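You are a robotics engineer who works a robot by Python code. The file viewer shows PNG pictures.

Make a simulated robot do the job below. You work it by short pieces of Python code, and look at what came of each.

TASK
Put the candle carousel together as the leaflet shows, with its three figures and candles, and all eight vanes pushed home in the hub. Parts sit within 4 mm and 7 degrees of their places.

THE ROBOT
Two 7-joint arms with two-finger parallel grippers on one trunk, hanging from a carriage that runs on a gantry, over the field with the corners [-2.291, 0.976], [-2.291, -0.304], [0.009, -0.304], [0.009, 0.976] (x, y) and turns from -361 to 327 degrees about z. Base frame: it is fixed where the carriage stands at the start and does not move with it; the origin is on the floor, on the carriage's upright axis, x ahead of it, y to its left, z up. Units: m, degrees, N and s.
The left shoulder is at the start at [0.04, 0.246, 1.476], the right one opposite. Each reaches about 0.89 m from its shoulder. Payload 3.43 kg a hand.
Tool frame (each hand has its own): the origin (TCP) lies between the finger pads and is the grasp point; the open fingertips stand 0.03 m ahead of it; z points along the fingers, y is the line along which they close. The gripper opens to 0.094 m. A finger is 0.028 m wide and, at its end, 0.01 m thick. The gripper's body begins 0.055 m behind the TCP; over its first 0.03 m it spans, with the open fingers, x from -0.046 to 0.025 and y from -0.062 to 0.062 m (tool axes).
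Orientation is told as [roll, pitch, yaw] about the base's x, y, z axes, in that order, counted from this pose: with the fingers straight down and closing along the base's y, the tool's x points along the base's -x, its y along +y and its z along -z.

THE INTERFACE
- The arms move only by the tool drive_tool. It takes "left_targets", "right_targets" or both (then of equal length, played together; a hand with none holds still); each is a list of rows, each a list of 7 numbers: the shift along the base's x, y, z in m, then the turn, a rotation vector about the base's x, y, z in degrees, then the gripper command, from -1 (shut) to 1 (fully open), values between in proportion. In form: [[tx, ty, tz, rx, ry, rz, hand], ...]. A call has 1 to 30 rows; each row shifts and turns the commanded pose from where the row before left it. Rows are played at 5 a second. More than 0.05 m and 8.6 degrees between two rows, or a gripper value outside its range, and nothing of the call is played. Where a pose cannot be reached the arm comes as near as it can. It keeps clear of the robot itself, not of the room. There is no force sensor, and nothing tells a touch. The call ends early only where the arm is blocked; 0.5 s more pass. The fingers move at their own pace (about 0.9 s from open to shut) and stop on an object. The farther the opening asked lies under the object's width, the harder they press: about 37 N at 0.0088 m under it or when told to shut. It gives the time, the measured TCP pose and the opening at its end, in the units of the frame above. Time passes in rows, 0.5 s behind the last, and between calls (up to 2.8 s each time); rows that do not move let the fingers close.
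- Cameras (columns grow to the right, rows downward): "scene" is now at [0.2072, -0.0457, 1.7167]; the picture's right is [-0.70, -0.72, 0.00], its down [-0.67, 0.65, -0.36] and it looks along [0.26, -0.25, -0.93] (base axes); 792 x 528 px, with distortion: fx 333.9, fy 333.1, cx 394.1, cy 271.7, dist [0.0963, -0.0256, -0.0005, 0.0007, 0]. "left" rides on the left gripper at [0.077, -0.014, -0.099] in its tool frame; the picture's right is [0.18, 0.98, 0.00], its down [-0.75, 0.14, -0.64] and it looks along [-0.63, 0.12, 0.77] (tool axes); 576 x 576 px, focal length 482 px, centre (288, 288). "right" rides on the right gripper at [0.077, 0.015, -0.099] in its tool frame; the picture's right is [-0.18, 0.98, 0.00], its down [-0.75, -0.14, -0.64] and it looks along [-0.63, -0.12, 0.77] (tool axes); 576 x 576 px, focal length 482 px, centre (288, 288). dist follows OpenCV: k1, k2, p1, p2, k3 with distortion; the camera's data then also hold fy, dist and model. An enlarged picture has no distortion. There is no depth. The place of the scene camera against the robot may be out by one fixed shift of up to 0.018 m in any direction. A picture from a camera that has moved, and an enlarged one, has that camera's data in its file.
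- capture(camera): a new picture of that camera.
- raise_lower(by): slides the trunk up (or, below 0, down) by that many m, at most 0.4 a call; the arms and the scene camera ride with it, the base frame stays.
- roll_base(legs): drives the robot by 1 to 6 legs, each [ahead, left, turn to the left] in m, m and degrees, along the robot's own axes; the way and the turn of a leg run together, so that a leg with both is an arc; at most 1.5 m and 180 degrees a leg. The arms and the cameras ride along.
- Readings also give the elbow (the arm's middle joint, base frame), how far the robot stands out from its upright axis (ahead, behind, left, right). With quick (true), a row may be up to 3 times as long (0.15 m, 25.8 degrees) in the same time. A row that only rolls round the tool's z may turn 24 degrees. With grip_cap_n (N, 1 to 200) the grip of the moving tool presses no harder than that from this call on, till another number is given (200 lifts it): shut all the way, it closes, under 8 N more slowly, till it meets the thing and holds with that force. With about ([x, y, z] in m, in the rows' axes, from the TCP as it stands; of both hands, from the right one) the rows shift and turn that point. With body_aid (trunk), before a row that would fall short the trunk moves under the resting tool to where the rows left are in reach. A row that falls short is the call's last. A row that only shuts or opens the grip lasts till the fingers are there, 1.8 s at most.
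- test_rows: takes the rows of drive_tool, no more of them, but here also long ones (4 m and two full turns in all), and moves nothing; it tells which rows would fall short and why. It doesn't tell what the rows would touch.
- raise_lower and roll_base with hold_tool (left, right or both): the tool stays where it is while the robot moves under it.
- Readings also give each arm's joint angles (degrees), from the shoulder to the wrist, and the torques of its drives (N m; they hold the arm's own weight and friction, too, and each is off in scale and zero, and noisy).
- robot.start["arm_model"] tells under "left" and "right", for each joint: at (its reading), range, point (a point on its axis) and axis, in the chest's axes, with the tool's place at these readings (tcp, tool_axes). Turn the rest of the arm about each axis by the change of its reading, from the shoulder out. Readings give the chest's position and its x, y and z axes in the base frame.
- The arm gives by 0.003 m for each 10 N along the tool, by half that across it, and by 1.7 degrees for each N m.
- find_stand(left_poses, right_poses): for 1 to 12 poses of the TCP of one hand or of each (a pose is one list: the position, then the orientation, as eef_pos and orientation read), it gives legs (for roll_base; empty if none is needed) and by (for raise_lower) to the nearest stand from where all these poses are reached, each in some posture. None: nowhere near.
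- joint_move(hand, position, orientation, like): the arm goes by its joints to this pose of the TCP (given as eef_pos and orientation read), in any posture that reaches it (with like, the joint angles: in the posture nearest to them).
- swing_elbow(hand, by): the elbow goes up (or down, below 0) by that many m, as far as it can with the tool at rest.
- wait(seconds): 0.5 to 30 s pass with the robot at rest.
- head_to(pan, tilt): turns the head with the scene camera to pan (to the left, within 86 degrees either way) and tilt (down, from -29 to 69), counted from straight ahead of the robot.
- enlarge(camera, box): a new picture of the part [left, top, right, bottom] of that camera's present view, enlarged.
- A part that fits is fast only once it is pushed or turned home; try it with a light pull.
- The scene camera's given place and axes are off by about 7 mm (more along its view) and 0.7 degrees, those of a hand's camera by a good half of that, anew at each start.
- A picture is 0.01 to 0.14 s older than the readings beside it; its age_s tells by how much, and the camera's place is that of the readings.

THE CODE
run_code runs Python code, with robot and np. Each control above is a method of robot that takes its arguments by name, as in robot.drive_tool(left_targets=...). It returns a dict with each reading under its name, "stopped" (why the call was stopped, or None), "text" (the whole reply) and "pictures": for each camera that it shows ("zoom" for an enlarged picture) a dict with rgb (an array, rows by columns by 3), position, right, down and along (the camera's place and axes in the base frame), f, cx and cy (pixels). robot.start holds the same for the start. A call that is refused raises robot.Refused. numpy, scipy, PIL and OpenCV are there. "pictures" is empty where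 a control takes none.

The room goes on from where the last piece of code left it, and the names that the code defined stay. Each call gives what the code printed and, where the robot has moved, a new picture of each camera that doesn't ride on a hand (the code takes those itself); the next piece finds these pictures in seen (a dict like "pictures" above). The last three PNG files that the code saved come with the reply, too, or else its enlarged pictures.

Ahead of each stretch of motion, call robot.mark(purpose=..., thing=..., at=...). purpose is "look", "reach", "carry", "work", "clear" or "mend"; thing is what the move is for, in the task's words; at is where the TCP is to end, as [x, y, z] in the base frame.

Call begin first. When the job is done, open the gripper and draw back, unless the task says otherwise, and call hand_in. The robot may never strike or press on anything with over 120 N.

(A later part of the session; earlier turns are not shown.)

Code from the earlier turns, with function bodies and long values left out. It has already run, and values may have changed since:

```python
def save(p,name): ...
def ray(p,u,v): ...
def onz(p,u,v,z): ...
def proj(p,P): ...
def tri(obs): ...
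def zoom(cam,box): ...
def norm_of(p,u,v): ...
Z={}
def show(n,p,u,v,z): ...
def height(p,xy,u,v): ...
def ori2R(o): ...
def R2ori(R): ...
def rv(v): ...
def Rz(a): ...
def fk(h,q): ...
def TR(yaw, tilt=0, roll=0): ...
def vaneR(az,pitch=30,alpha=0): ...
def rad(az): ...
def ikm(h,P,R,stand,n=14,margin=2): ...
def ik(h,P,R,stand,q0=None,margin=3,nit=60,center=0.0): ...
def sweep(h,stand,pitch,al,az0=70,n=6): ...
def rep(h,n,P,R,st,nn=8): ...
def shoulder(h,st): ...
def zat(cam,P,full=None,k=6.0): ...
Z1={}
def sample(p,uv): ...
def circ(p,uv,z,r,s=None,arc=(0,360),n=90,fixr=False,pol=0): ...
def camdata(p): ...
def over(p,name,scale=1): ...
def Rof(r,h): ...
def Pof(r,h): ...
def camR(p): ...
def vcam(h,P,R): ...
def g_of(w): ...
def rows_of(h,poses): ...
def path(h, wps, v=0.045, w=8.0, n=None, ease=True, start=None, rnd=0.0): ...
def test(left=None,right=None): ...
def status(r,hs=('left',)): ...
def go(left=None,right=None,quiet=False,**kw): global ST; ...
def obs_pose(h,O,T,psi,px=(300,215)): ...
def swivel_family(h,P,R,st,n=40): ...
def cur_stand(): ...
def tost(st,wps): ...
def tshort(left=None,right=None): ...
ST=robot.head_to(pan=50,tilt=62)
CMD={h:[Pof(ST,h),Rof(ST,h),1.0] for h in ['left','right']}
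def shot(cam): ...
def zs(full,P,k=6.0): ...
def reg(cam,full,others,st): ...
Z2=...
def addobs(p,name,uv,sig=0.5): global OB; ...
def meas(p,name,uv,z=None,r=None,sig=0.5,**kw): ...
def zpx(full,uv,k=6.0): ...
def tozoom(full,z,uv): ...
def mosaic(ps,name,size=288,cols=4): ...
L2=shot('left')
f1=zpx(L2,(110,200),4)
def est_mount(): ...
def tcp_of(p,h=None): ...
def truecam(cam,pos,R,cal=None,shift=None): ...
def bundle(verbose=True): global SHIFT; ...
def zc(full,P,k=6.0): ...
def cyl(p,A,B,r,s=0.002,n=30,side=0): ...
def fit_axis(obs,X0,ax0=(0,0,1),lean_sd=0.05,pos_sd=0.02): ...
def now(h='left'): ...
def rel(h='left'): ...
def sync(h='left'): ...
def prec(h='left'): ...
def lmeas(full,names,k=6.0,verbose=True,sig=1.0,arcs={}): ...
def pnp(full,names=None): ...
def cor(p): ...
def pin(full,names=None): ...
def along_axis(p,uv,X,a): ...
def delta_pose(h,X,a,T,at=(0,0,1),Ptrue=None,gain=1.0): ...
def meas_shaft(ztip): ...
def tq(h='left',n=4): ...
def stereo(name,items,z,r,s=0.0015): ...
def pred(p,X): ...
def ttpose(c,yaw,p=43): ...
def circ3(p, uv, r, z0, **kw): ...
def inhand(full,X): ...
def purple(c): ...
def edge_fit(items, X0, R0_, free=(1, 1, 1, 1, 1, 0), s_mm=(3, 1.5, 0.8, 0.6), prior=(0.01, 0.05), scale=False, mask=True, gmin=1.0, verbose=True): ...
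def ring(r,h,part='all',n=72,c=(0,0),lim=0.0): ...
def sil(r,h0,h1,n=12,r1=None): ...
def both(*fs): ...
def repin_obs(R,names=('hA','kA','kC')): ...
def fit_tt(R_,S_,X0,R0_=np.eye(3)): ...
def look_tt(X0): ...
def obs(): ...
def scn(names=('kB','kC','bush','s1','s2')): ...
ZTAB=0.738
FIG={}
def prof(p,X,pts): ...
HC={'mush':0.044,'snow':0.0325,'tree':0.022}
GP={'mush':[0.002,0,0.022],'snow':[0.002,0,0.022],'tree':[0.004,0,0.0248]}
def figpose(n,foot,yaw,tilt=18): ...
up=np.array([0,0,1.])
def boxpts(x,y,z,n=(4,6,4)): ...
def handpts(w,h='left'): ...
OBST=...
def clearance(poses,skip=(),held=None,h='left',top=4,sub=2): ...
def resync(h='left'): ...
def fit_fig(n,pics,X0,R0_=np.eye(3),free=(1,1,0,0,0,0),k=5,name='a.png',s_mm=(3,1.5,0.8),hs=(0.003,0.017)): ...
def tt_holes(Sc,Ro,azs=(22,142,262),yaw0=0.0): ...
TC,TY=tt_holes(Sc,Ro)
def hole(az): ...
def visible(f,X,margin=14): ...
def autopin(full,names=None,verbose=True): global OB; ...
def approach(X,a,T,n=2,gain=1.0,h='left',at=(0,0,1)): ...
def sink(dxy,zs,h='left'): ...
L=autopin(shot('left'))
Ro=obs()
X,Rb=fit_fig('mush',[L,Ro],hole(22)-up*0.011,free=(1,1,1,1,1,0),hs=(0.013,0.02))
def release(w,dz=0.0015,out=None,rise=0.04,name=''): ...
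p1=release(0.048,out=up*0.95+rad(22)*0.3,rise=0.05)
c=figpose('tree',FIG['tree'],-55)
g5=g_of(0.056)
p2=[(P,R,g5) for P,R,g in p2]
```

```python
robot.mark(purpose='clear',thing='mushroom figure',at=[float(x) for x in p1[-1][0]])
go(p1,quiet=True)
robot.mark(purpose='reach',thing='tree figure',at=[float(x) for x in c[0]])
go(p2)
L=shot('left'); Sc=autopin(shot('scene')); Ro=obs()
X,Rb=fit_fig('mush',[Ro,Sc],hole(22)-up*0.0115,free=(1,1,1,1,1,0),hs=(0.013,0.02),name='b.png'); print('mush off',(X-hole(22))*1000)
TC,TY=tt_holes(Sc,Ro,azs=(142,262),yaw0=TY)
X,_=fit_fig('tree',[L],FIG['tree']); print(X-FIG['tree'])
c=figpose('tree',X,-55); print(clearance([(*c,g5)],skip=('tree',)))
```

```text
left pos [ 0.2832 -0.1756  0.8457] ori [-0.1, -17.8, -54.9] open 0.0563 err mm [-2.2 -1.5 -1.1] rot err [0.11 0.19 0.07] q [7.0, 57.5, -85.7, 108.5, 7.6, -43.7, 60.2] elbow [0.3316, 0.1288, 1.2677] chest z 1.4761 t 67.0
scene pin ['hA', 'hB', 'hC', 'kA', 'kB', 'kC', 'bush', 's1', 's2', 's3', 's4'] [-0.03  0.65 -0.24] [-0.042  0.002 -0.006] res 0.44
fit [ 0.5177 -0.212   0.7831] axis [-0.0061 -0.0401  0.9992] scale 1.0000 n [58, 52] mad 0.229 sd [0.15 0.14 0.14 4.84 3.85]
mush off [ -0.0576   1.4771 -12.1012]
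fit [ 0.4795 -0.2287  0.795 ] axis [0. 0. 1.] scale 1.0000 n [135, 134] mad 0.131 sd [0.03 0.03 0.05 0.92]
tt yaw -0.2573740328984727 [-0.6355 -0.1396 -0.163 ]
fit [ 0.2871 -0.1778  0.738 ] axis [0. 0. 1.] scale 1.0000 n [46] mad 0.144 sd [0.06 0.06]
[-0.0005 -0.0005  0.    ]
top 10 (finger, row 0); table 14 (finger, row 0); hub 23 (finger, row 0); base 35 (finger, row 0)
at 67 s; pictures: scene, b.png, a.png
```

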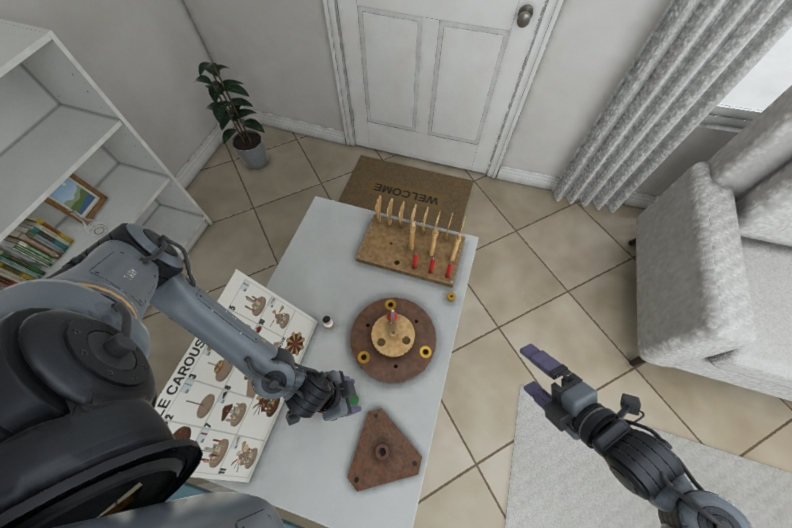

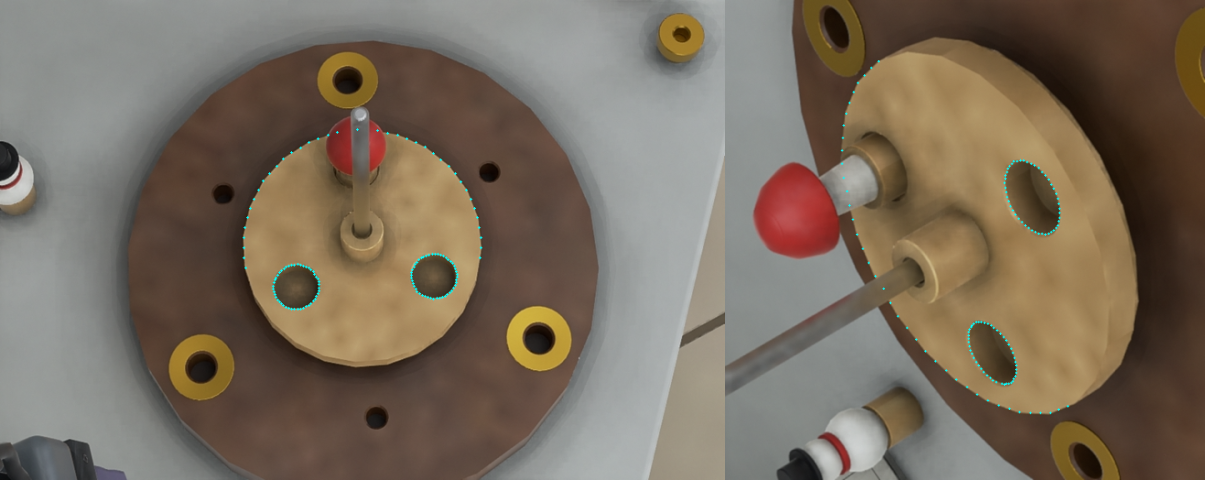

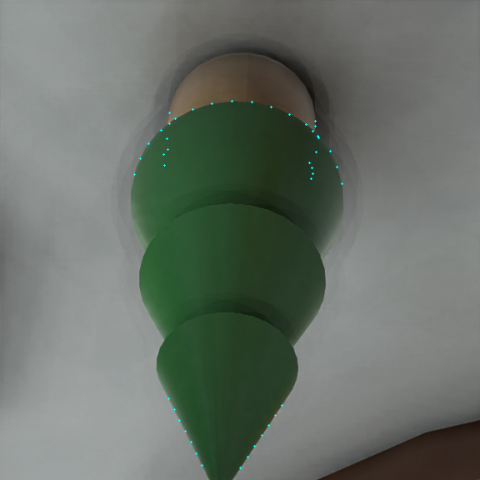

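```python
def descend_grip(L,Pt,Rt,g,cap,fs=(0.2,0.45,0.7,0.9,1.0)):
    P,R=tcp_of(L); d_=Pt-P; P0=CMD['left'][0].copy(); Rn=Rt@R.T@CMD['left'][1]
    go([(P0+d_*[min(1,2*f),min(1,2*f),f],Rn,g) for f in fs]+[(P0+d_,Rn,-1)],grip_cap_n=cap); prec()
descend_grip(L,c[0]+up*0.0005,c[1],g5,9,fs=(0.12,0.3,0.5,0.7,0.86,0.95,1.0))
L=shot('left'); save(L,'b.png'); P,R=tcp_of(L); print('corner h',((P+R@[0.0138,0,0.03])[2]-ZTAB)*1000)
X,Rb=fit_fig('tree',[L],X,free=(1,1,0,0,0,0))
```

```text
left pos [ 0.2855 -0.1752  0.7866] ori [0.3, -18.5, -55.5] open 0.0287 err mm [-1.  -0.5  0. ] rot err [-0.09 -0.36 -0.19] q [7.2, 50.4, -87.7, 95.1, 10.0, -37.2, 59.5] elbow [0.3206, 0.1027, 1.2367] chest z 1.4761 t 71.0
left TCP [ 0.2859 -0.1739  0.787 ] err mm [-0.55  0.78  0.4 ] deg [-0.15 -0.41  0.03]
corner h 16.15170103962027
fit [ 0.2886 -0.177   0.738 ] axis [0. 0. 1.] scale 1.0000 n [35] mad 0.139 sd [0.07 0.08]
at 71 s; pictures: scene, b.png, a.png
```

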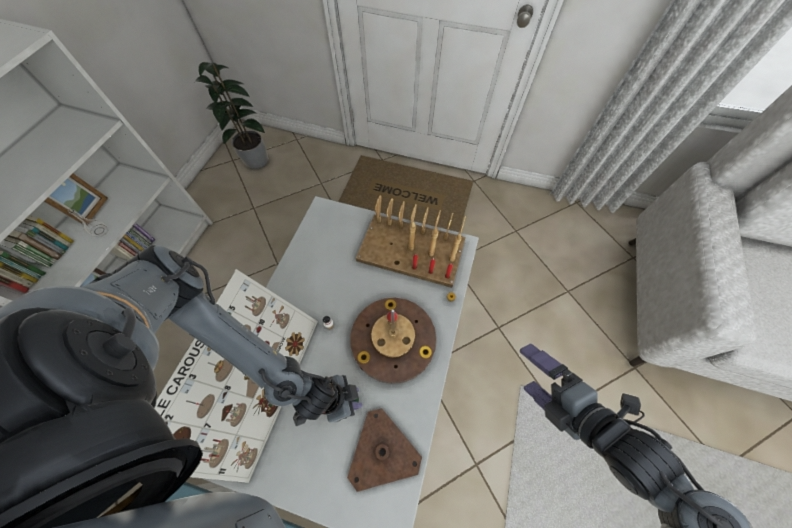

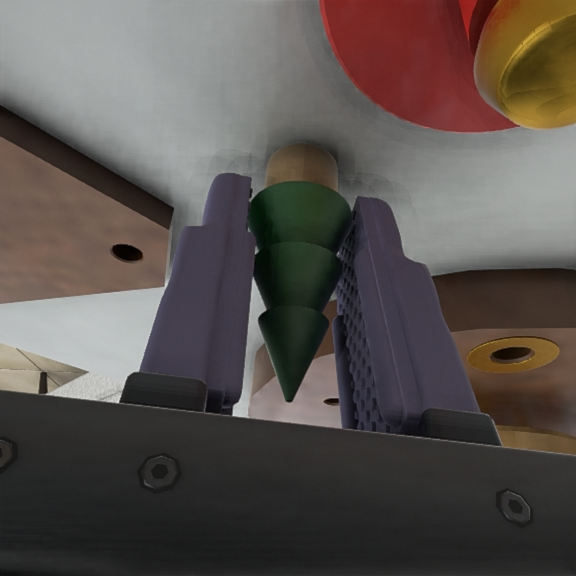

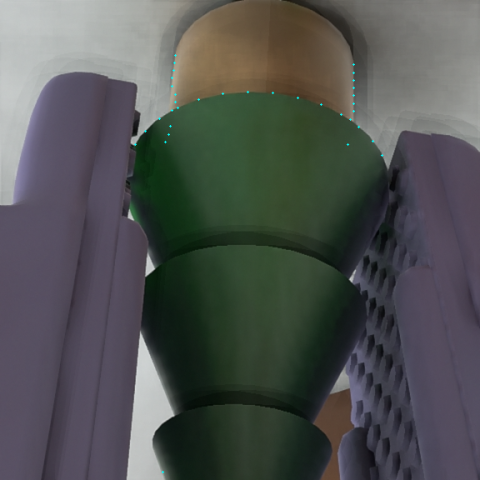

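```python
def held_from(L,X,a=(0,0,1)):
    P,R=tcp_of(L); return dict(p=R.T@(np.array(X)-P),a=R.T@np.array(a,float))
HELD=held_from(L,X); resync(); Pg,Rg=CMD['left'][0].copy(),CMD['left'][1]; del OBST['tree']
Rh=TR(-38,18); Ph=hole(142)+up*0.009-Rh@HELD['p']
robot.mark(purpose='carry',thing='tree figure',at=[float(x) for x in Ph-up*0.021])
p=path('left',[(Pg+up*0.035,Rg,-1),(Pg+[0.04,0.0,0.08],TR(-50,18),-1),(Ph+rad(160)*0.03+up*0.015,TR(-40,18),-1)],v=0.035,ease=False)
p+=path('left',[(Ph,Rh,-1)],start=p[-1],n=3)
print(clearance(p,held=dict(w=0.03)),tshort(p),len(p))
go(p); L=autopin(shot('left')); Ro=obs()
P,R=tcp_of(L); X0=P+R@HELD['p']; print((X0-hole(142))*1000)
X,Rb=fit_fig('tree',[L,Ro],X0,free=(1,1,1,1,1,0)); print('off',(X-hole(142))*1000)
```

```text
shaft 15 (box, row 8); boss 19 (finger, row 8); tt 25 (finger, row 8); mush 28 (finger, row 8) every row is in reach 9
left pos [ 0.4452 -0.202   0.8525] ori [-0.1, -17.8, -37.8] open 0.0287 err mm [ 0.9 -0.8 -0.6] rot err [0.05 0.22 0.17] q [17.0, 56.0, -71.1, 97.6, -19.8, -39.2, 87.3] elbow [0.3689, 0.0999, 1.2736] chest z 1.4737 t 73.3
left pin ['hC', 'kB'] [-0.48  0.35 -0.7 ] [-0.005  0.037  0.039] res 0.06
[ 0.5443 -0.0324  9.7372]
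fit [ 0.4472 -0.203   0.8038] axis [ 0.0196 -0.0013  0.9998] scale 1.0000 n [36, 25] mad 0.173 sd [0.1  0.15 0.08 6.09 3.29]
off [-0.0082  0.2578  8.782 ]
at 73 s; pictures: scene, a.png
```

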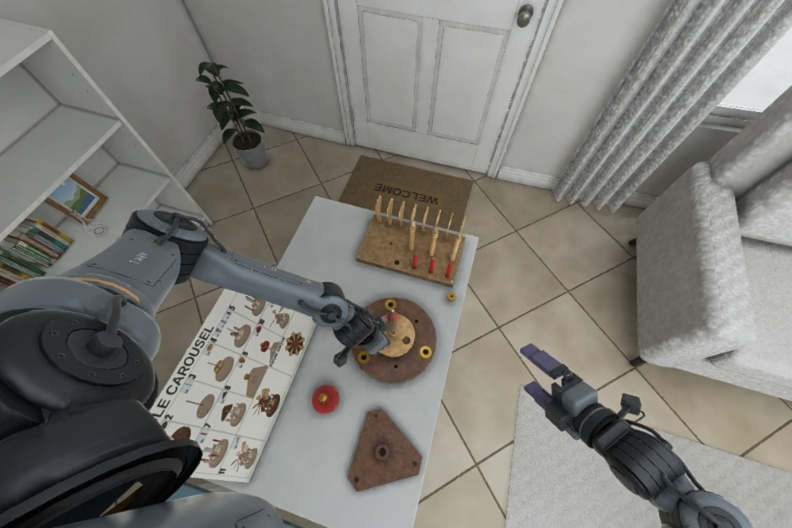

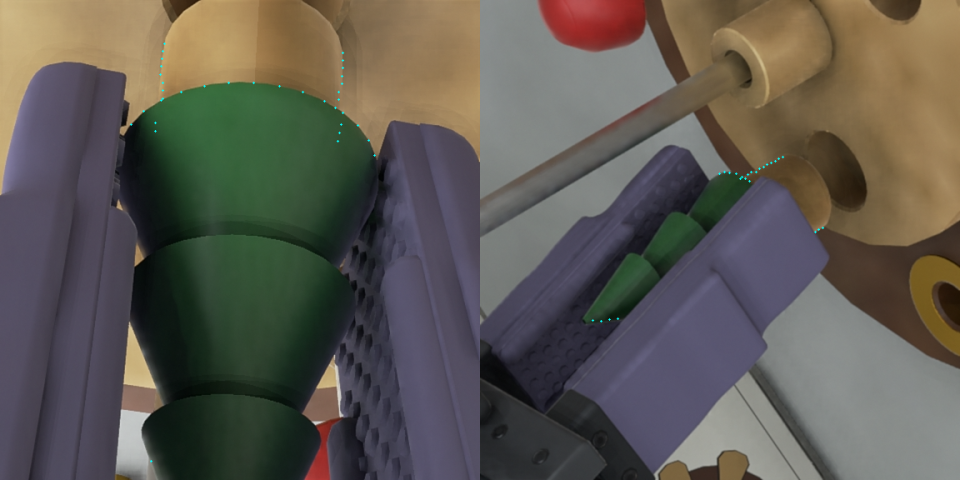

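```python
go(sink((0,-0.0002),(0.004,0.008,0.012,0.016,0.0195,0.021))); tq(n=2)
L=autopin(shot('left')); Ro=obs()
X,Rb=fit_fig('tree',[L,Ro],hole(142)-up*0.012,free=(1,1,1,1,1,0),hs=(0.013,0.016)); print('off',(X-hole(142))*1000)
OBST['tree']=(*hole(142)[:2],0.015,0.859)
p1=release(0.048,dz=0,out=up*0.95+rad(142)*0.3,rise=0.06)
e=figpose('snow',FIG['snow'],25)
p2=path('left',[((0.425,-0.13,0.925),TR(-15,18),g5),(e[0]+up*0.085+[-0.008,-0.015,0],TR(20,18),g5),(e[0]+up*0.05,e[1],g5)],start=p1[-1],v=0.04); p2=[(P,R,g5) for P,R,g in p2]
print(clearance(p1+p2,top=6,held=dict(w=0.03)),tshort(p1+p2+[(*e,g5)]),len(p2)); print(clearance(p1+p2+[(*e,g5)],skip=('tree','snow','tt')))
```

```text
left pos [ 0.4434 -0.2021  0.8322] ori [-0.3, -18.0, -37.8] open 0.0287 err mm [-0.9 -0.7  0.1] rot err [-0.23  0.18  0.11] q [16.4, 53.7, -71.9, 93.5, -17.0, -37.7, 84.9] elbow [0.3624, 0.0913, 1.2625] chest z 1.4737 t 74.7
[0.4452, -0.202, 0.8525] [7.58, 10.49, 6.75, 4.94, 0.72, 0.18, -0.11]
[0.4434, -0.2021, 0.8322] [6.18, 11.14, 6.03, 5.3, 0.48, 0.2, -0.13]
left pin ['hB', 'hC', 'kB'] [-1.22 -1.67  0.76] [-0.035  0.03   0.027] res 0.19
fit [ 0.4466 -0.2066  0.7831] axis [0.0075 0.0926 0.9957] scale 1.0000 n [27, 18] mad 0.058 sd [0.11 0.16 0.1  8.16 6.09]
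off [ -0.6442  -3.3331 -11.9395]
tt 4 (finger, row 0); tree 9 (finger, row 1); snow 14 (finger, row 13); shaft 15 (box, row 0); boss 21 (finger, row 0); mush 27 (finger, row 0) every row is in reach 10
leaflet 5 (finger, row 14); shaft 15 (box, row 0); table 21 (finger, row 14); boss 21 (finger, row 0)
at 75 s; pictures: scene, a.png
```

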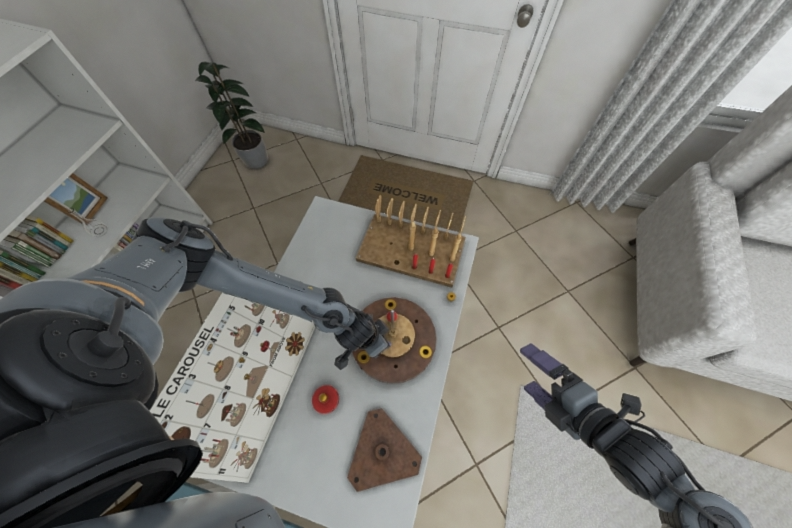

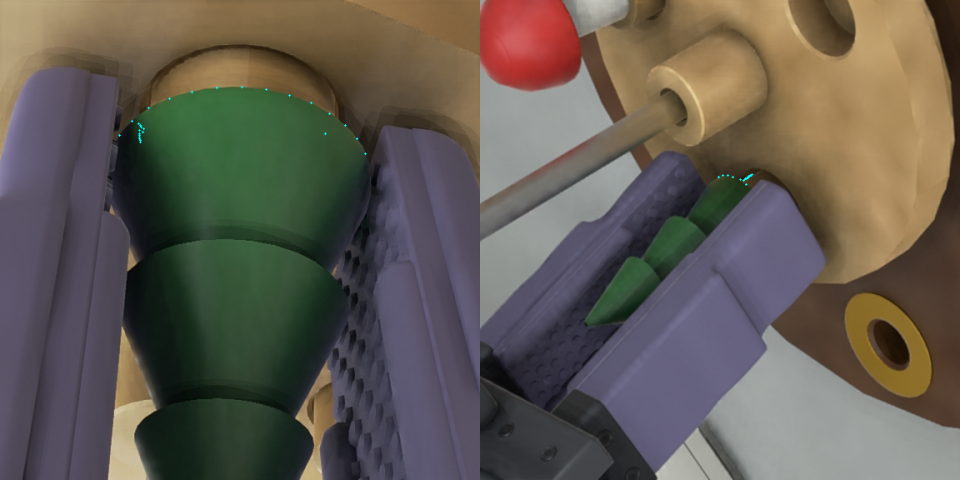

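```python
for yw in [55,70]:
    e=figpose('snow',FIG['snow'],yw)
    p2=path('left',[((0.425,-0.125,0.93),TR(-5,18),g5),(e[0]+up*0.09+[-0.008,-0.015,0],TR(yw-10,18),g5),(e[0]+up*0.05,e[1],g5)],start=p1[-1],v=0.04); p2=[(P,R,g5) for P,R,g in p2]
    print(yw,tshort(p1+p2+[(*e,g5)]),len(p2),clearance(p1+p2+[(*e,g5)],skip=('snow','tt'),top=6,held=dict(w=0.03)))
    CM=CMD['left']; CMD['left']=list(p1[-1]); print('   ',clearance(p2+[(*e,g5)],skip=('snow','tt'),top=6)); CMD['left']=CM
```

```text
55 every row is in reach 14 tree 9 (finger, row 1); leaflet 10 (finger, row 18); shaft 15 (box, row 0); table 21 (finger, row 18); boss 21 (finger, row 0); mush 27 (finger, row 0)
    leaflet 10 (finger, row 14); tree 12 (finger, row 0); table 21 (finger, row 14); base 33 (finger, row 14); shaft 35 (box, row 0); mush 53 (finger, row 0)
70 every row is in reach 15 tree 9 (finger, row 1); shaft 15 (box, row 0); leaflet 16 (finger, row 19); table 21 (finger, row 19); boss 21 (finger, row 0); mush 27 (finger, row 0)
    tree 9 (cam, row 15); leaflet 16 (finger, row 15); table 21 (finger, row 15); shaft 35 (box, row 0); base 41 (finger, row 15); mush 53 (finger, row 0)
at 75 s; pictures: scene
```

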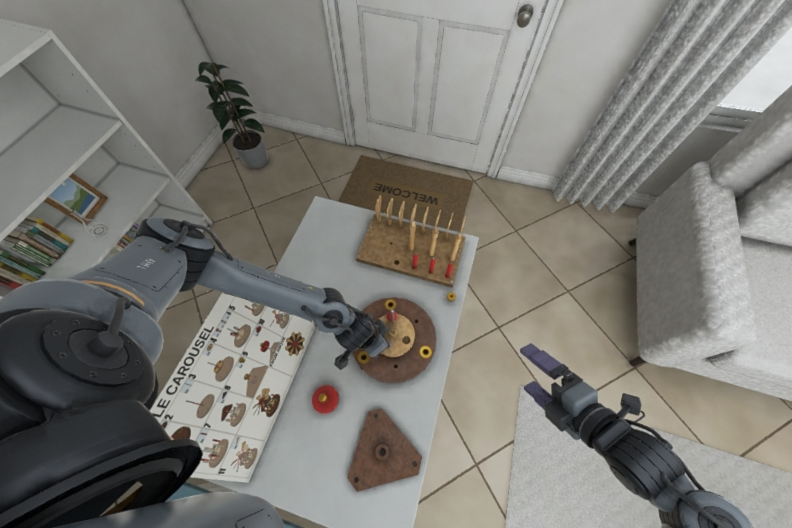

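```python
HC['snow']=0.053; GP['snow']=[0.002,0,0.021]; gs=g_of(0.048)
e=figpose('snow',FIG['snow'],50)
p2=path('left',[((0.425,-0.125,0.93),TR(-5,18),gs),(e[0]+up*0.07+[-0.008,-0.015,0],TR(42,18),gs),(e[0]+up*0.035,e[1],gs)],start=p1[-1],v=0.04); p2=[(P,R,gs) for P,R,g in p2]
print(tshort(p1+p2+[(*e,gs)]),len(p2),clearance(p1+p2+[(*e,gs)],skip=('snow','tt'),top=6,held=dict(w=0.03)))
robot.mark(purpose='clear',thing='tree figure',at=[float(x) for x in p1[-1][0]])
go(p1,quiet=True)
robot.mark(purpose='reach',thing='snowman figure',at=[float(x) for x in e[0]])
go(p2)
L=shot('left'); Sc=autopin(shot('scene')); Ro=obs()
X,Rb=fit_fig('tree',[Ro,Sc],hole(142)-up*0.012,free=(1,1,1,1,1,0),hs=(0.013,0.016),name='c.png'); print('tree off',(X-hole(142))*1000)
TC,TY=tt_holes(Sc,Ro,azs=(262,),yaw0=TY)
X,_=fit_fig('snow',[L],FIG['snow']); print(X-FIG['snow'])
```

```text
every row is in reach 13 tree 9 (finger, row 1); shaft 15 (box, row 0); leaflet 20 (finger, row 17); boss 21 (finger, row 0); mush 27 (finger, row 0); base 33 (finger, row 0)
left pos [ 0.4601 -0.036   0.8447] ori [-0.3, -17.7, 50.4] open 0.0479 err mm [ 0.   0.2 -1.9] rot err [-0.41 -0.03  0.31] q [-7.5, 55.3, -36.4, 92.7, -40.1, -53.5, 165.7] elbow [0.3044, 0.1429, 1.2677] chest z 1.4771 t 79.5
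scene pin ['hA', 'hB', 'hC', 'kA', 'kB', 'kC', 'bush', 's1', 's2', 's3', 's4'] [ 0.01  0.7  -0.17] [-0.031 -0.004 -0.019] res 0.38
fit [ 0.4469 -0.2042  0.7822] axis [-0.012   0.0254  0.9996] scale 1.0000 n [49, 57] mad 0.128 sd [0.07 0.08 0.07 2.41 1.98]
tree off [ -0.2706  -0.9681 -12.8403]
fit [ 0.4794 -0.2284  0.7951] axis [0. 0. 1.] scale 1.0000 n [88, 83] mad 0.118 sd [0.05 0.04 0.05 1.55]
tt yaw 0.510524738467372 [-0.7645  0.1411 -0.1168]
fit [ 0.4601 -0.0335  0.738 ] axis [0. 0. 1.] scale 1.0000 n [36] mad 0.084 sd [0.21 0.35]
[-0.0029 -0.0009  0.    ]
at 79 s; pictures: scene, c.png, b.png, a.png
```

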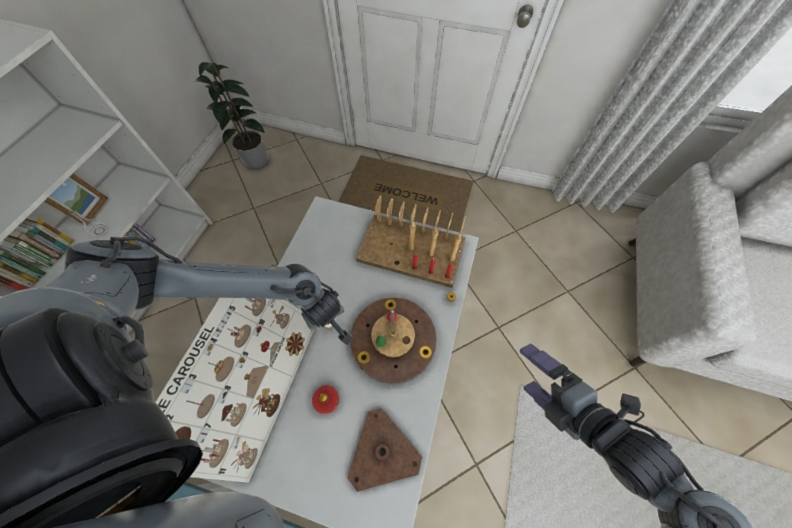

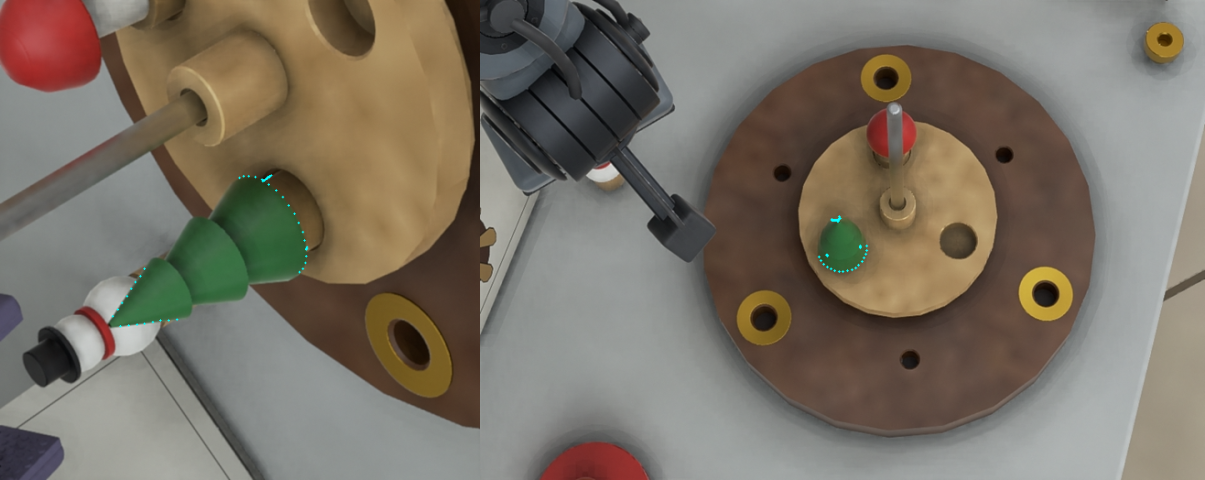

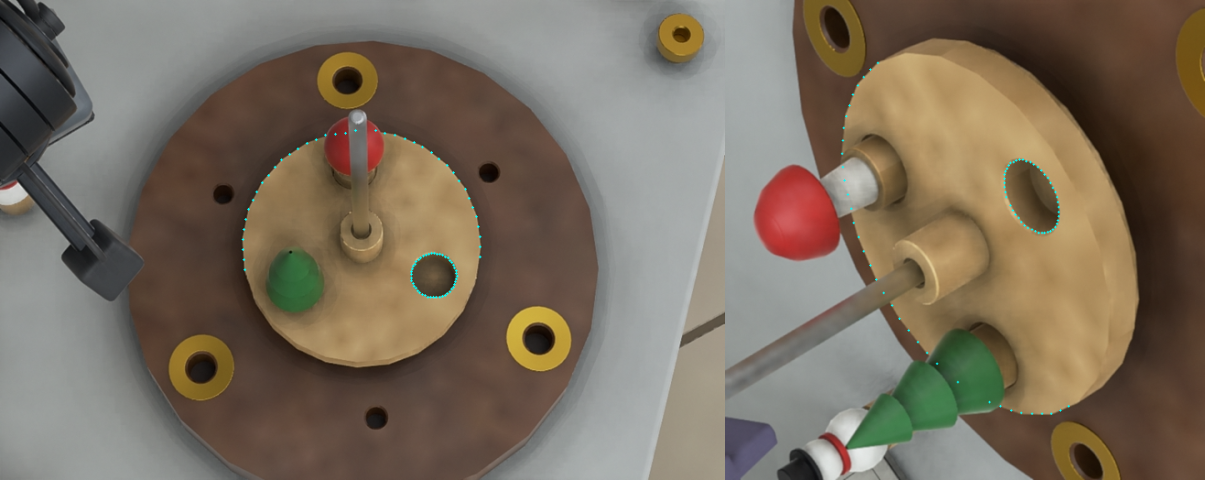

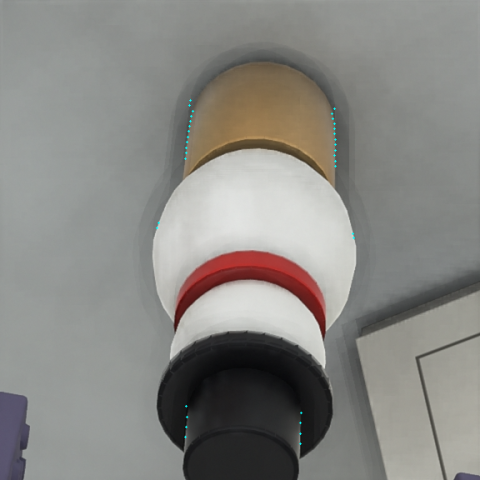

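```python
MD={'mush':lambda hs:both(sil(0.0105,*hs),sil(0.0078,0.024,0.034,8,r1=0.0072),ring(0.0155,0.044,'near',n=36)),
'snow':lambda hs:both(sil(0.0105,*hs),sil(0.0072,0.065,0.070,4),sil(0.0137,0.0315,0.0335,3),ring(0.0071,0.0715,'all',n=30),ring(0.0103,0.0008,'near',n=40,lim=0.2) if hs[0]<0.01 else ring(0.0071,0.0715,'all',n=4)),
'tree':lambda hs:both(sil(0.0105,*hs),ring(0.015,0.022,'near',n=36),sil(0.008,0.058,0.073,8,r1=0.0013))}
def fit_fig(n,pics,X0,R0_=np.eye(3),free=(1,1,0,0,0,0),k=5,name='a.png',s_mm=(3,1.5,0.8),hs=(0.003,0.017)):
    items=[(zc(p,np.array(X0)+R0_@[0,0,0.038],k if p['_cam']!='left' else 2.2),MD[n](hs)) for p in pics]
    X,R=edge_fit(items,X0,R0_,free=free,s_mm=s_mm); mosaic([i[0] for i in items],name,480); return X,R
X,_=fit_fig('snow',[L],FIG['snow']); print(X-FIG['snow'])
e=figpose('snow',X,50)
for yw in [82,65]:
  f=figpose('snow',hole(262),yw)
  W=[(*e,gs),(e[0]+up*0.09,e[1],-1),((0.40,-0.12,0.96),TR(45,18),-1),((0.38,-0.24,0.95),TR(55,18),-1),(f[0]+rad(230)*0.035+up*0.03,TR(yw-5,18),-1),(f[0]+up*0.01,f[1],-1),(f[0]-up*0.012,f[1],-1)]
  print(yw,tshort(W),clearance(path('left',W,v=0.02),skip=('snow',),held=dict(w=0.021)))
```

```text
fit [ 0.4619 -0.0307  0.738 ] axis [0. 0. 1.] scale 1.0000 n [84] mad 0.250 sd [0.06 0.06]
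[-0.0011  0.0019  0.    ]
82 every row is in reach shaft 15 (box, row 26); boss 20 (finger, row 28); leaflet 21 (finger, row 1); tt 29 (finger, row 28)
65 every row is in reach shaft 13 (box, row 26); boss 18 (finger, row 28); leaflet 21 (finger, row 1); tree 29 (finger, row 28)
at 79 s; pictures: scene, a.png
```

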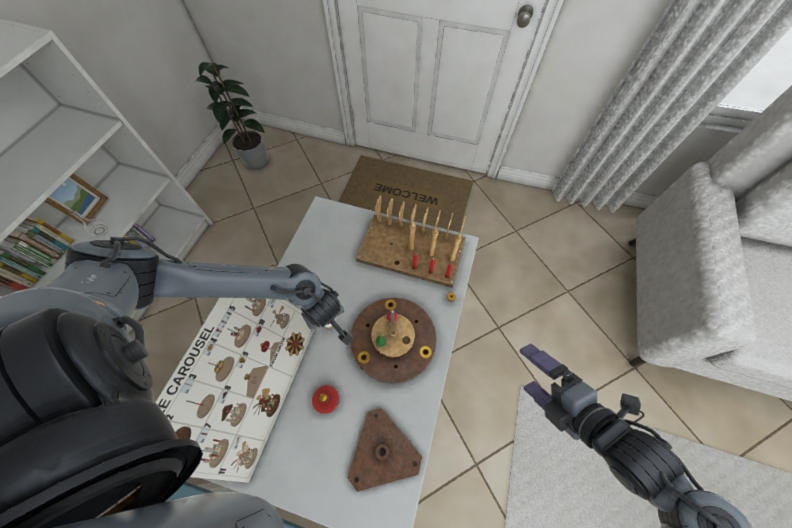

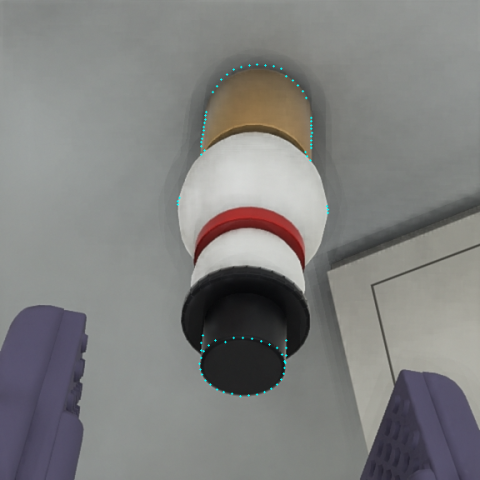

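```python
X=np.array([0.4615,-0.0316,ZTAB]); e=figpose('snow',X,50)
descend_grip(L,e[0],e[1],gs,9)
L=shot('left'); save(L,'b.png')
X,Rb=fit_fig('snow',[L],X,free=(1,1,0,0,0,0))
```

```text
left pos [ 0.4594 -0.036   0.8118] ori [0.0, -18.0, 49.8] open 0.0246 err mm [-0.4 -0.6 -1. ] rot err [-0.31  0.01  0.11] q [-10.3, 48.9, -32.2, 86.4, -31.8, -54.2, 152.5] elbow [0.2801, 0.1294, 1.2397] chest z 1.4757 t 82.9
left TCP [ 0.4584 -0.036   0.8129] err mm [-1.42 -0.63  0.06] deg [-0.22  0.05  0.18]
fit [ 0.4618 -0.0318  0.738 ] axis [0. 0. 1.] scale 1.0000 n [69] mad 0.162 sd [0.05 0.09]
at 83 s; pictures: scene, b.png, a.png
```

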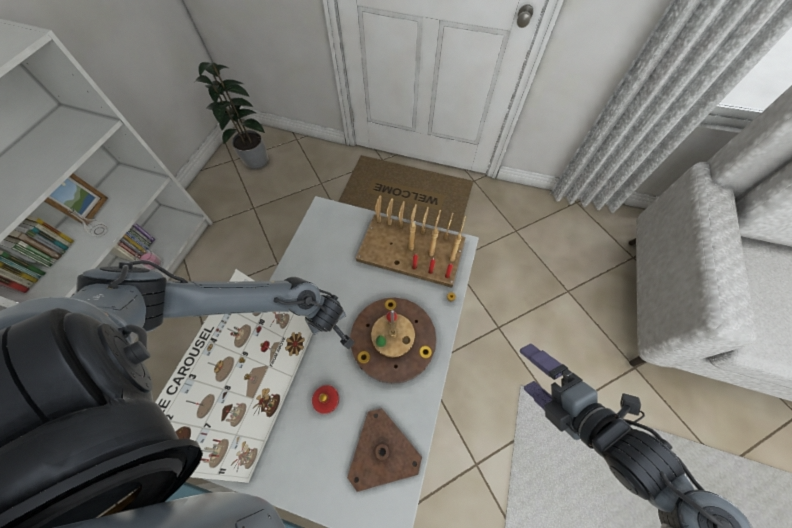

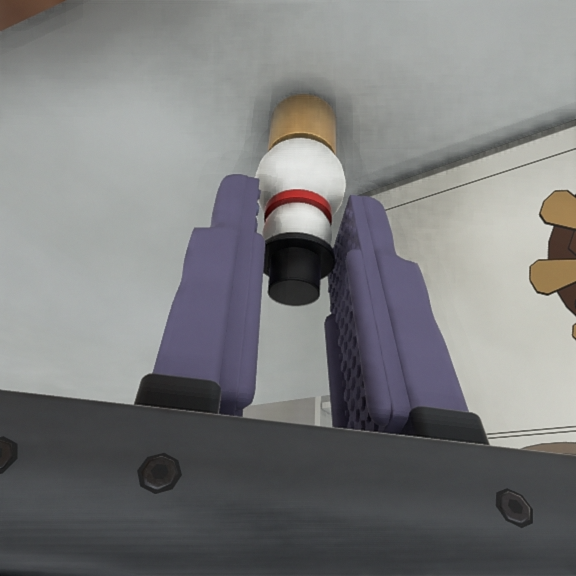

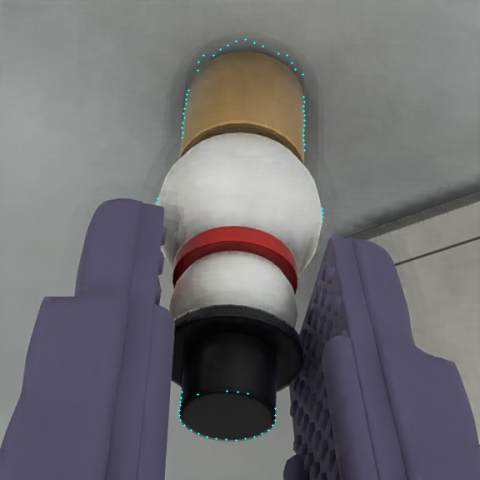

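```python
HELD=held_from(L,X); resync(); Pg,Rg=CMD['left'][0].copy(),CMD['left'][1]; del OBST['snow']
Rh=TR(72,18); Ph=hole(262)+up*0.009-Rh@HELD['p']
robot.mark(purpose='carry',thing='snowman figure',at=[float(x) for x in Ph-up*0.021])
p=path('left',[(Pg+up*0.02,Rg,-1)],n=2,ease=False)
p+=path('left',[(Pg+[-0.02,-0.02,0.08],Rg,-1),((0.385,-0.14,0.925),TR(48,18),-1),((0.385,-0.245,0.915),TR(58,18),-1),(Ph+rad(225)*0.035+up*0.018,TR(68,18),-1)],v=0.035,ease=False,start=p[-1])
p+=path('left',[(Ph,Rh,-1)],start=p[-1],n=3)
hp=dict(w=0.025,pts=[('held',np.array([HELD['p']+HELD['a']*t for t in (0.012,0.03,0.05)]),0.014)])
print(clearance(p,held=hp,top=6),tshort(p),len(p))
go(p[:2],quiet=True); L=shot('left'); X2,Rb=fit_fig('snow',[L],tcp_of(L)[0]+tcp_of(L)[1]@HELD['p'],free=(1,1,1,0,0,0),name='b.png'); print('slip',(held_from(L,X2)['p']-HELD['p'])*1000,ST['left_opening'])
assert ST['left_opening']>0.02
go(p[2:]); L=autopin(shot('left')); Ro=obs()
P,R=tcp_of(L); X0=P+R@HELD['p']; print((X0-hole(262))*1000)
X,Rb=fit_fig('snow',[L,Ro],X0,free=(1,1,1,1,1,0)); print('off',(X-hole(262))*1000)
```

```text
table 2 (held, row 0); tt 7 (held, row 15); shaft 15 (box, row 15); boss 16 (held, row 15); leaflet 21 (held, row 0); tree 29 (finger, row 15) every row is in reach 16
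fit [ 0.4642 -0.0264  0.7555] axis [0. 0. 1.] scale 1.0000 n [68] mad 0.165 sd [0.1  0.16 0.16]
slip [-2.5884  0.721   2.8439] 0.0246
left pos [ 0.4734 -0.2731  0.8789] ori [0.0, -17.9, 72.0] open 0.0246 err mm [ 1.1  1.2 -0.1] rot err [-0.1   0.03 -0.  ] q [4.4, 13.8, -18.7, 82.1, -29.7, -91.6, 151.1] elbow [0.2482, -0.0542, 1.148] chest z 1.4762 t 87.0
left pin ['hA', 'hB', 'kA', 'kC', 's2'] [ 0.42 -0.27  0.49] [-0.132  0.042 -0.026] res 0.28
[ 0.3527  0.1709 10.6075]
fit [ 0.4748 -0.2666  0.8049] axis [ 0.0026 -0.0199  0.9998] scale 1.0000 n [71, 67] mad 0.161 sd [0.04 0.21 0.28 4.27 1.41]
off [0.7728 2.6272 9.8429]
at 87 s; pictures: scene, b.png, a.png
```

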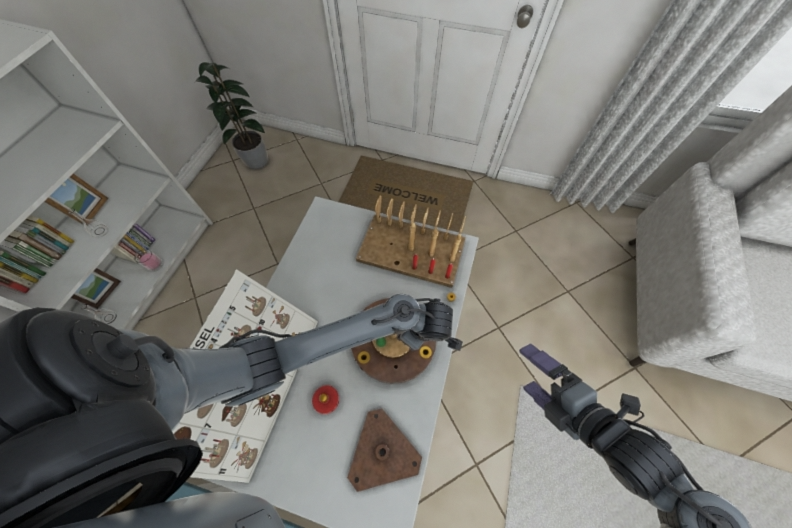

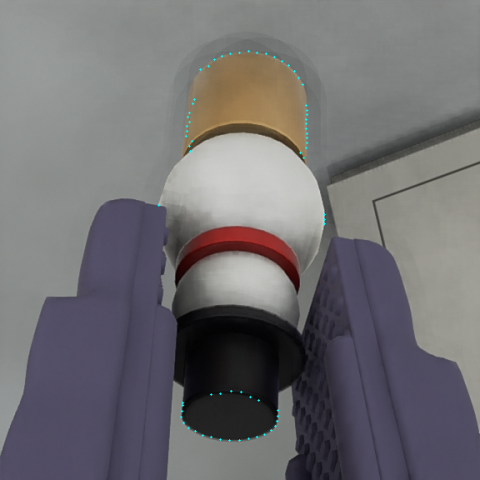

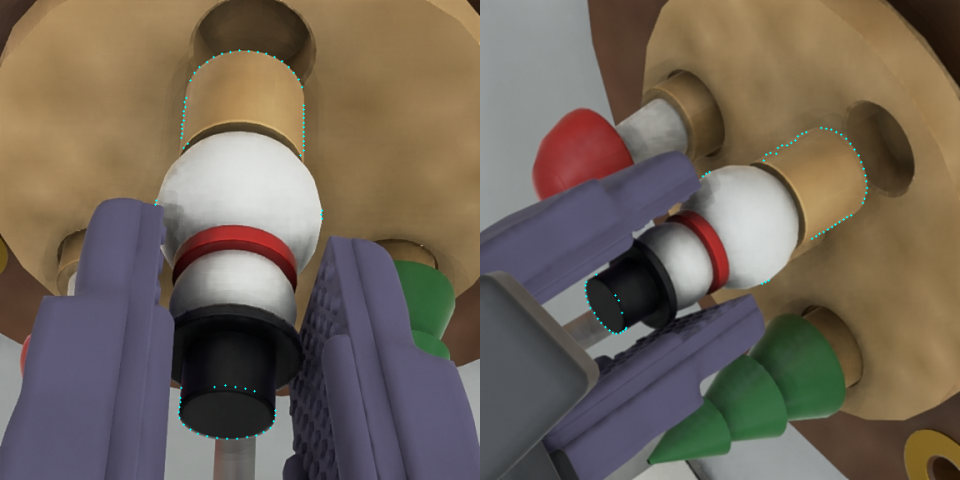

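```python
go(approach(X+[0,-0.0002,0.0002],Rb[:,2],hole(262)+up*0.002,gain=0.5))
L=autopin(shot('left')); Ro=obs()
X,Rb=fit_fig('snow',[L,Ro],hole(262)+up*0.002,free=(1,1,1,1,1,0),s_mm=(1.5,1,0.7)); print('off',(X-hole(262))*1000)
```

```text
left pos [ 0.4725 -0.275   0.8712] ori [-0.3, -17.7, 72.1] open 0.0246 err mm [1.1 1.  0.2] rot err [ 0.2  -0.11  0.01] q [4.9, 14.3, -20.1, 80.5, -28.9, -89.6, 151.5] elbow [0.2518, -0.0535, 1.1498] chest z 1.4762 t 87.6
left pin ['hA', 'hB', 'kA', 'kC', 's2'] [ 0.33 -1.36  2.15] [-0.251  0.073  0.01 ] res 0.29
fit [ 0.4742 -0.2694  0.7964] axis [ 0.0031 -0.0052  1.    ] scale 1.0000 n [71, 68] mad 0.164 sd [0.04 0.19 0.25 4.03 1.39]
off [ 0.1656 -0.255   1.3119]
at 88 s; pictures: scene, a.png
```

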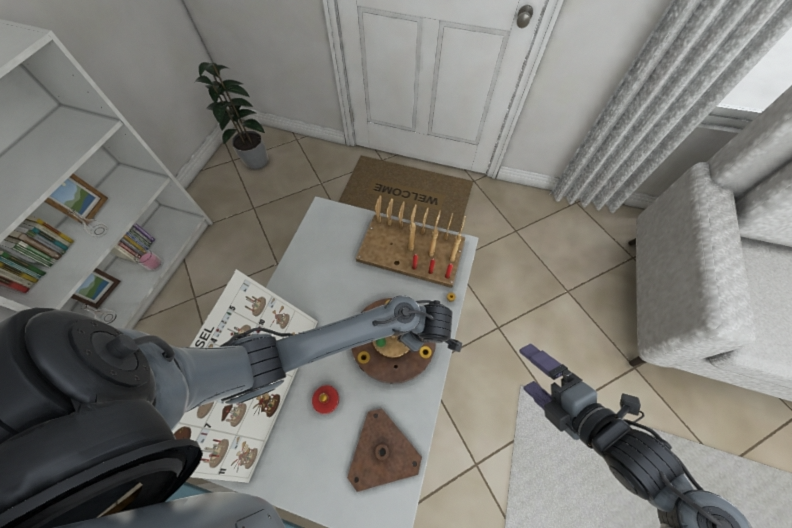

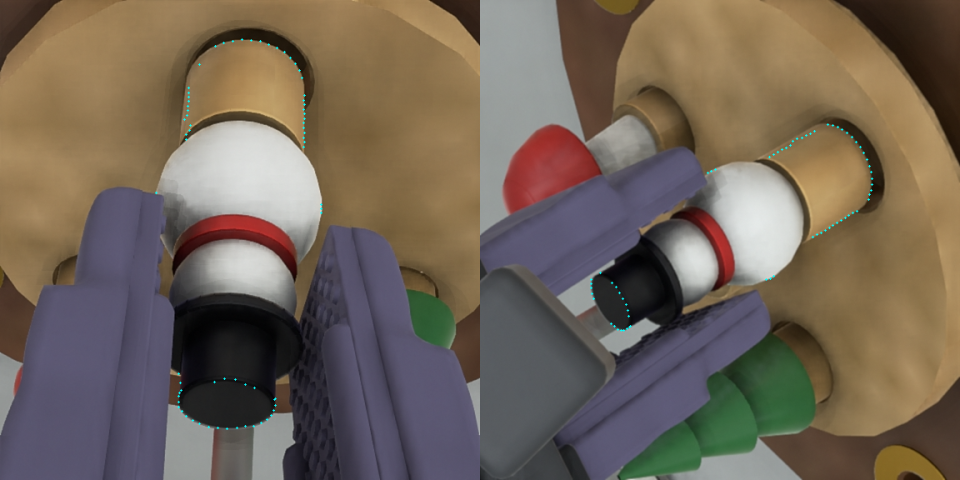

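```python
go(sink((-0.0001,0.0002),(0.003,0.007,0.011,0.0138))); tq(n=2)
L=shot('left'); Ro=obs(); mosaic([zc(L,hole(262)+up*0.02,2.2),zc(Ro,hole(262)+up*0.02,5)],'a.png',480)
OBST['snow']=(*hole(262)[:2],0.014,0.855)
Sc=autopin(shot('scene'))
zz_=cor(Z2['rack']); z1_=cor(Z1['rack']); zr_=cor(Z['rackR'])
for n,u0,u1,ul in [('p0',(152,300),(425,171),(180,206)),('p1',(266,213),(554,211),(54,177)),('p2',(378,130),(686,252),None)]:
    o=[(zr_,*u0),(z1_,*u1)]+([(cor(L2),*ul)] if ul else []); print(n,tri(o))
prof(cor(f1),np.array([0.7907,-0.2635,0.76]),[('peg top',(50,205)),('cap top L',(27,135)),('cap bot L',(60,60))])
for ch in [1.476,1.44,1.41]:
  for tilt in [12,20]:
    st=(*cur_stand()[:3],ch); R=TR(-10,tilt)
    print(ch,tilt,tshort(tost(st,[((0.55,-0.33,0.99),TR(30,tilt),0),((0.785,-0.333,0.90),R,0),((0.785,-0.333,1.0),R,0),((0.546,-0.28,0.93),R,0),((0.785,-0.263,0.90),R,0),((0.785,-0.263,1.0),R,0),((0.49,-0.146,0.94),R,0),((0.785,-0.194,0.90),R,0),((0.55,-0.35,1.0),R,0),((0.40,-0.26,0.93),R,0)])))
```

```text
left pos [ 0.4713 -0.2753  0.8583] ori [-0.3, -17.7, 72.1] open 0.0243 err mm [-0.   0.5  1.1] rot err [ 0.2  -0.11  0.01] q [5.7, 14.8, -22.2, 77.9, -27.6, -87.3, 151.9] elbow [0.2603, -0.0535, 1.1533] chest z 1.4762 t 88.7
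[0.4725, -0.275, 0.8712] [9.15, 3.48, 3.94, 8.56, 0.28, -0.14, -0.09]
[0.4713, -0.2753, 0.8583] [9.51, 3.31, 4.28, 8.38, 0.15, -0.24, -0.12]
scene pin ['hB', 'kB', 'kC', 'bush', 's1', 's2', 's3', 's4'] [ 0.08  0.45 -0.07] [-0.027  0.008 -0.009] res 0.46
p0 (array([ 0.7874, -0.1949,  0.9075]), [array([-0.1,  0.7]), array([-0.3,  1.8]), array([-0.6,  1.9])])
p1 (array([ 0.7898, -0.264 ,  0.9043]), [array([-0.8,  1.5]), array([-0.1,  1.9]), array([-1.3,  2. ])])
p2 (array([ 0.7878, -0.3334,  0.9071]), [array([-0.6, -1. ]), array([-0.5,  1. ])])
   peg top h 166.6 r 1.7
   cap top L h 157.0 r 8.5
   cap bot L h 139.7 r 10.1
1.476 12 left hand would fall short: row 2, 3, 5, 8 (row 2: the arm is stretched; short by 0.041 m and 6.0 degrees; another posture of the arm reaches the last pose)
1.476 20 left hand would fall short: row 2 (row 2: the arm is stretched; short by 0.026 m and 4.0 degrees; another posture of the arm reaches the last pose)
1.44 12 left hand would fall short: row 2 (row 2: the arm is stretched; short by 0.02 m and 3.0 degrees; another posture of the arm reaches the last pose)
1.44 20 every row is in reach
1.41 12 left hand would fall short: row 2 (row 2: the arm is stretched; short by 0.007 m and 1.0 degrees; another posture of the arm reaches the last pose)
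1.41 20 every row is in reach
at 89 s; pictures: scene, a.png
```

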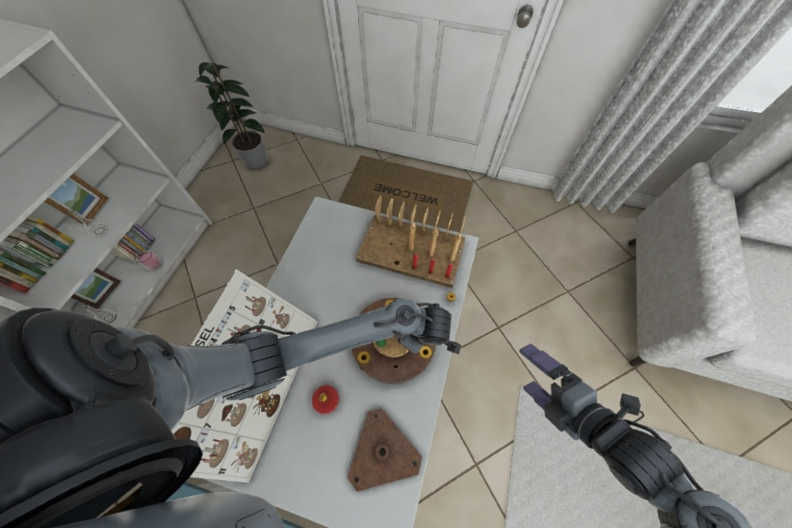

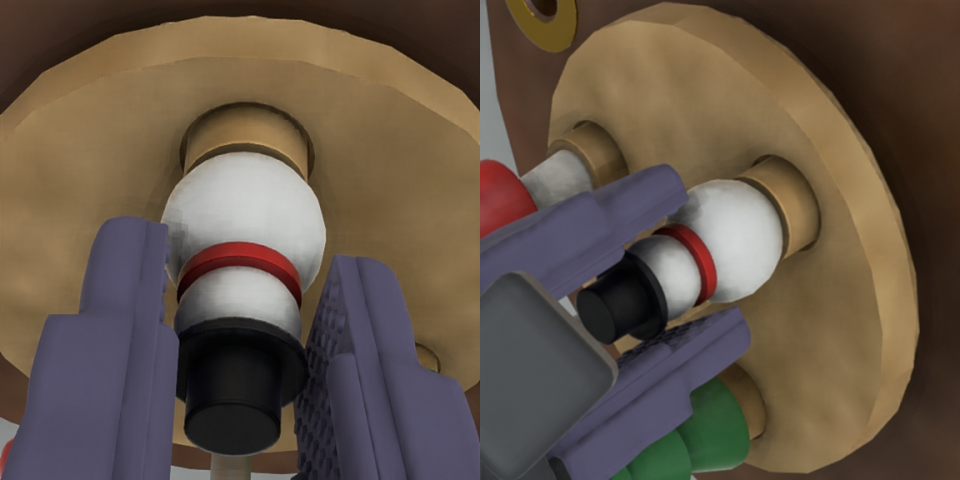

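```python
p1=release(0.044,dz=0,out=up*0.95+rad(252)*0.3,rise=0.045); gp=g_of(0.044)
p2=path('left',[((0.51,-0.335,0.96),TR(45,18),gp),((0.61,-0.335,1.015),TR(0,18),gp)],start=p1[-1],v=0.04)
print(tshort(p1+p2),clearance(p1+p2,top=6,held=dict(w=0.025)))
robot.mark(purpose='clear',thing='snowman figure',at=[float(x) for x in p1[-1][0]])
go(p1,quiet=True)
robot.mark(purpose='reach',thing='pillar',at=[0.786,-0.333,0.90])
go(p2)
ST=robot.raise_lower(by=-0.066,hold_tool='right'); print(ST['text']); resync(); resync('right')
L=autopin(shot('left')); Ro=autopin(shot('right')); Sc=autopin(shot('scene')); mosaic([cor(L),cor(Ro)],'a.png',576)
```

```text
every row is in reach snow 8 (finger, row 0); shaft 16 (box, row 0); boss 24 (finger, row 0); tree 26 (finger, row 0); tt 29 (finger, row 0); mush 35 (finger, row 0)
left pos [ 0.6103 -0.3343  1.014 ] ori [0.1, -18.0, -0.1] open 0.0444 err mm [ 0.3  0.7 -1. ] rot err [ 0.1  -0.   -0.07] q [20.6, 14.3, -6.8, 82.7, -63.0, -84.1, 99.3] elbow [0.3308, -0.0959, 1.1784] chest z 1.4759 t 92.8
clock: 94.4
left_eef_pos: [0.6108, -0.3335, 0.9485]
left_orientation: [0.1, -18.0, 0.0]
left_opening: 0.0444
left_joint angles: [20.6, 14.5, -6.9, 82.6, -63.2, -83.9, 99.7]
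left_joint torques: [14.71, 5.0, 4.04, 8.02, 0.5, 0.1, -0.06]
left_elbow: [0.3335, -0.0935, 1.1142]
right_eef_pos: [0.4154, -0.5469, 1.0388]
right_orientation: [-54.6, -1.7, 134.3]
right_opening: 0.0942
right_joint angles: [21.1, 9.8, -13.3, 88.4, -79.0, -26.9, -64.1]
right_joint torques: [15.52, -1.18, 3.6, 9.34, 0.93, 1.05, -0.13]
right_elbow: [0.0042, -0.624, 1.1086]
trunk travel left (down, up): [-0.563, 0.218]
robot x, y, heading: [-0.0037, -0.2708, -32.3]
stands out: [0.586, 0.094, 0.39, 0.362]
chest position: [-0.0007, -0.2705, 1.4104]
chest axes: [[0.8453, -0.5343, 0.0001], [0.5343, 0.8453, 0.0], [-0.0001, 0.0001, 1.0]]
head pan, tilt: [49.9, 62.1]
left pin ['bush', 's1', 's4'] [-0.14 -0.74 -1.17] [-0.035  0.151  0.092] res 0.21
right pin ['hA', 'kB', 'kC'] [ 0.53  0.33 -0.3 ] [ 0.005 -0.008 -0.033] res 0.09
scene pin ['hA', 'hB', 'hC', 'kA', 'kB', 'kC', 's2', 's3'] [ 0.27  0.35 -0.18] [-0.014  0.022 -0.027] res 0.18
at 94 s; pictures: scene, a.png
```

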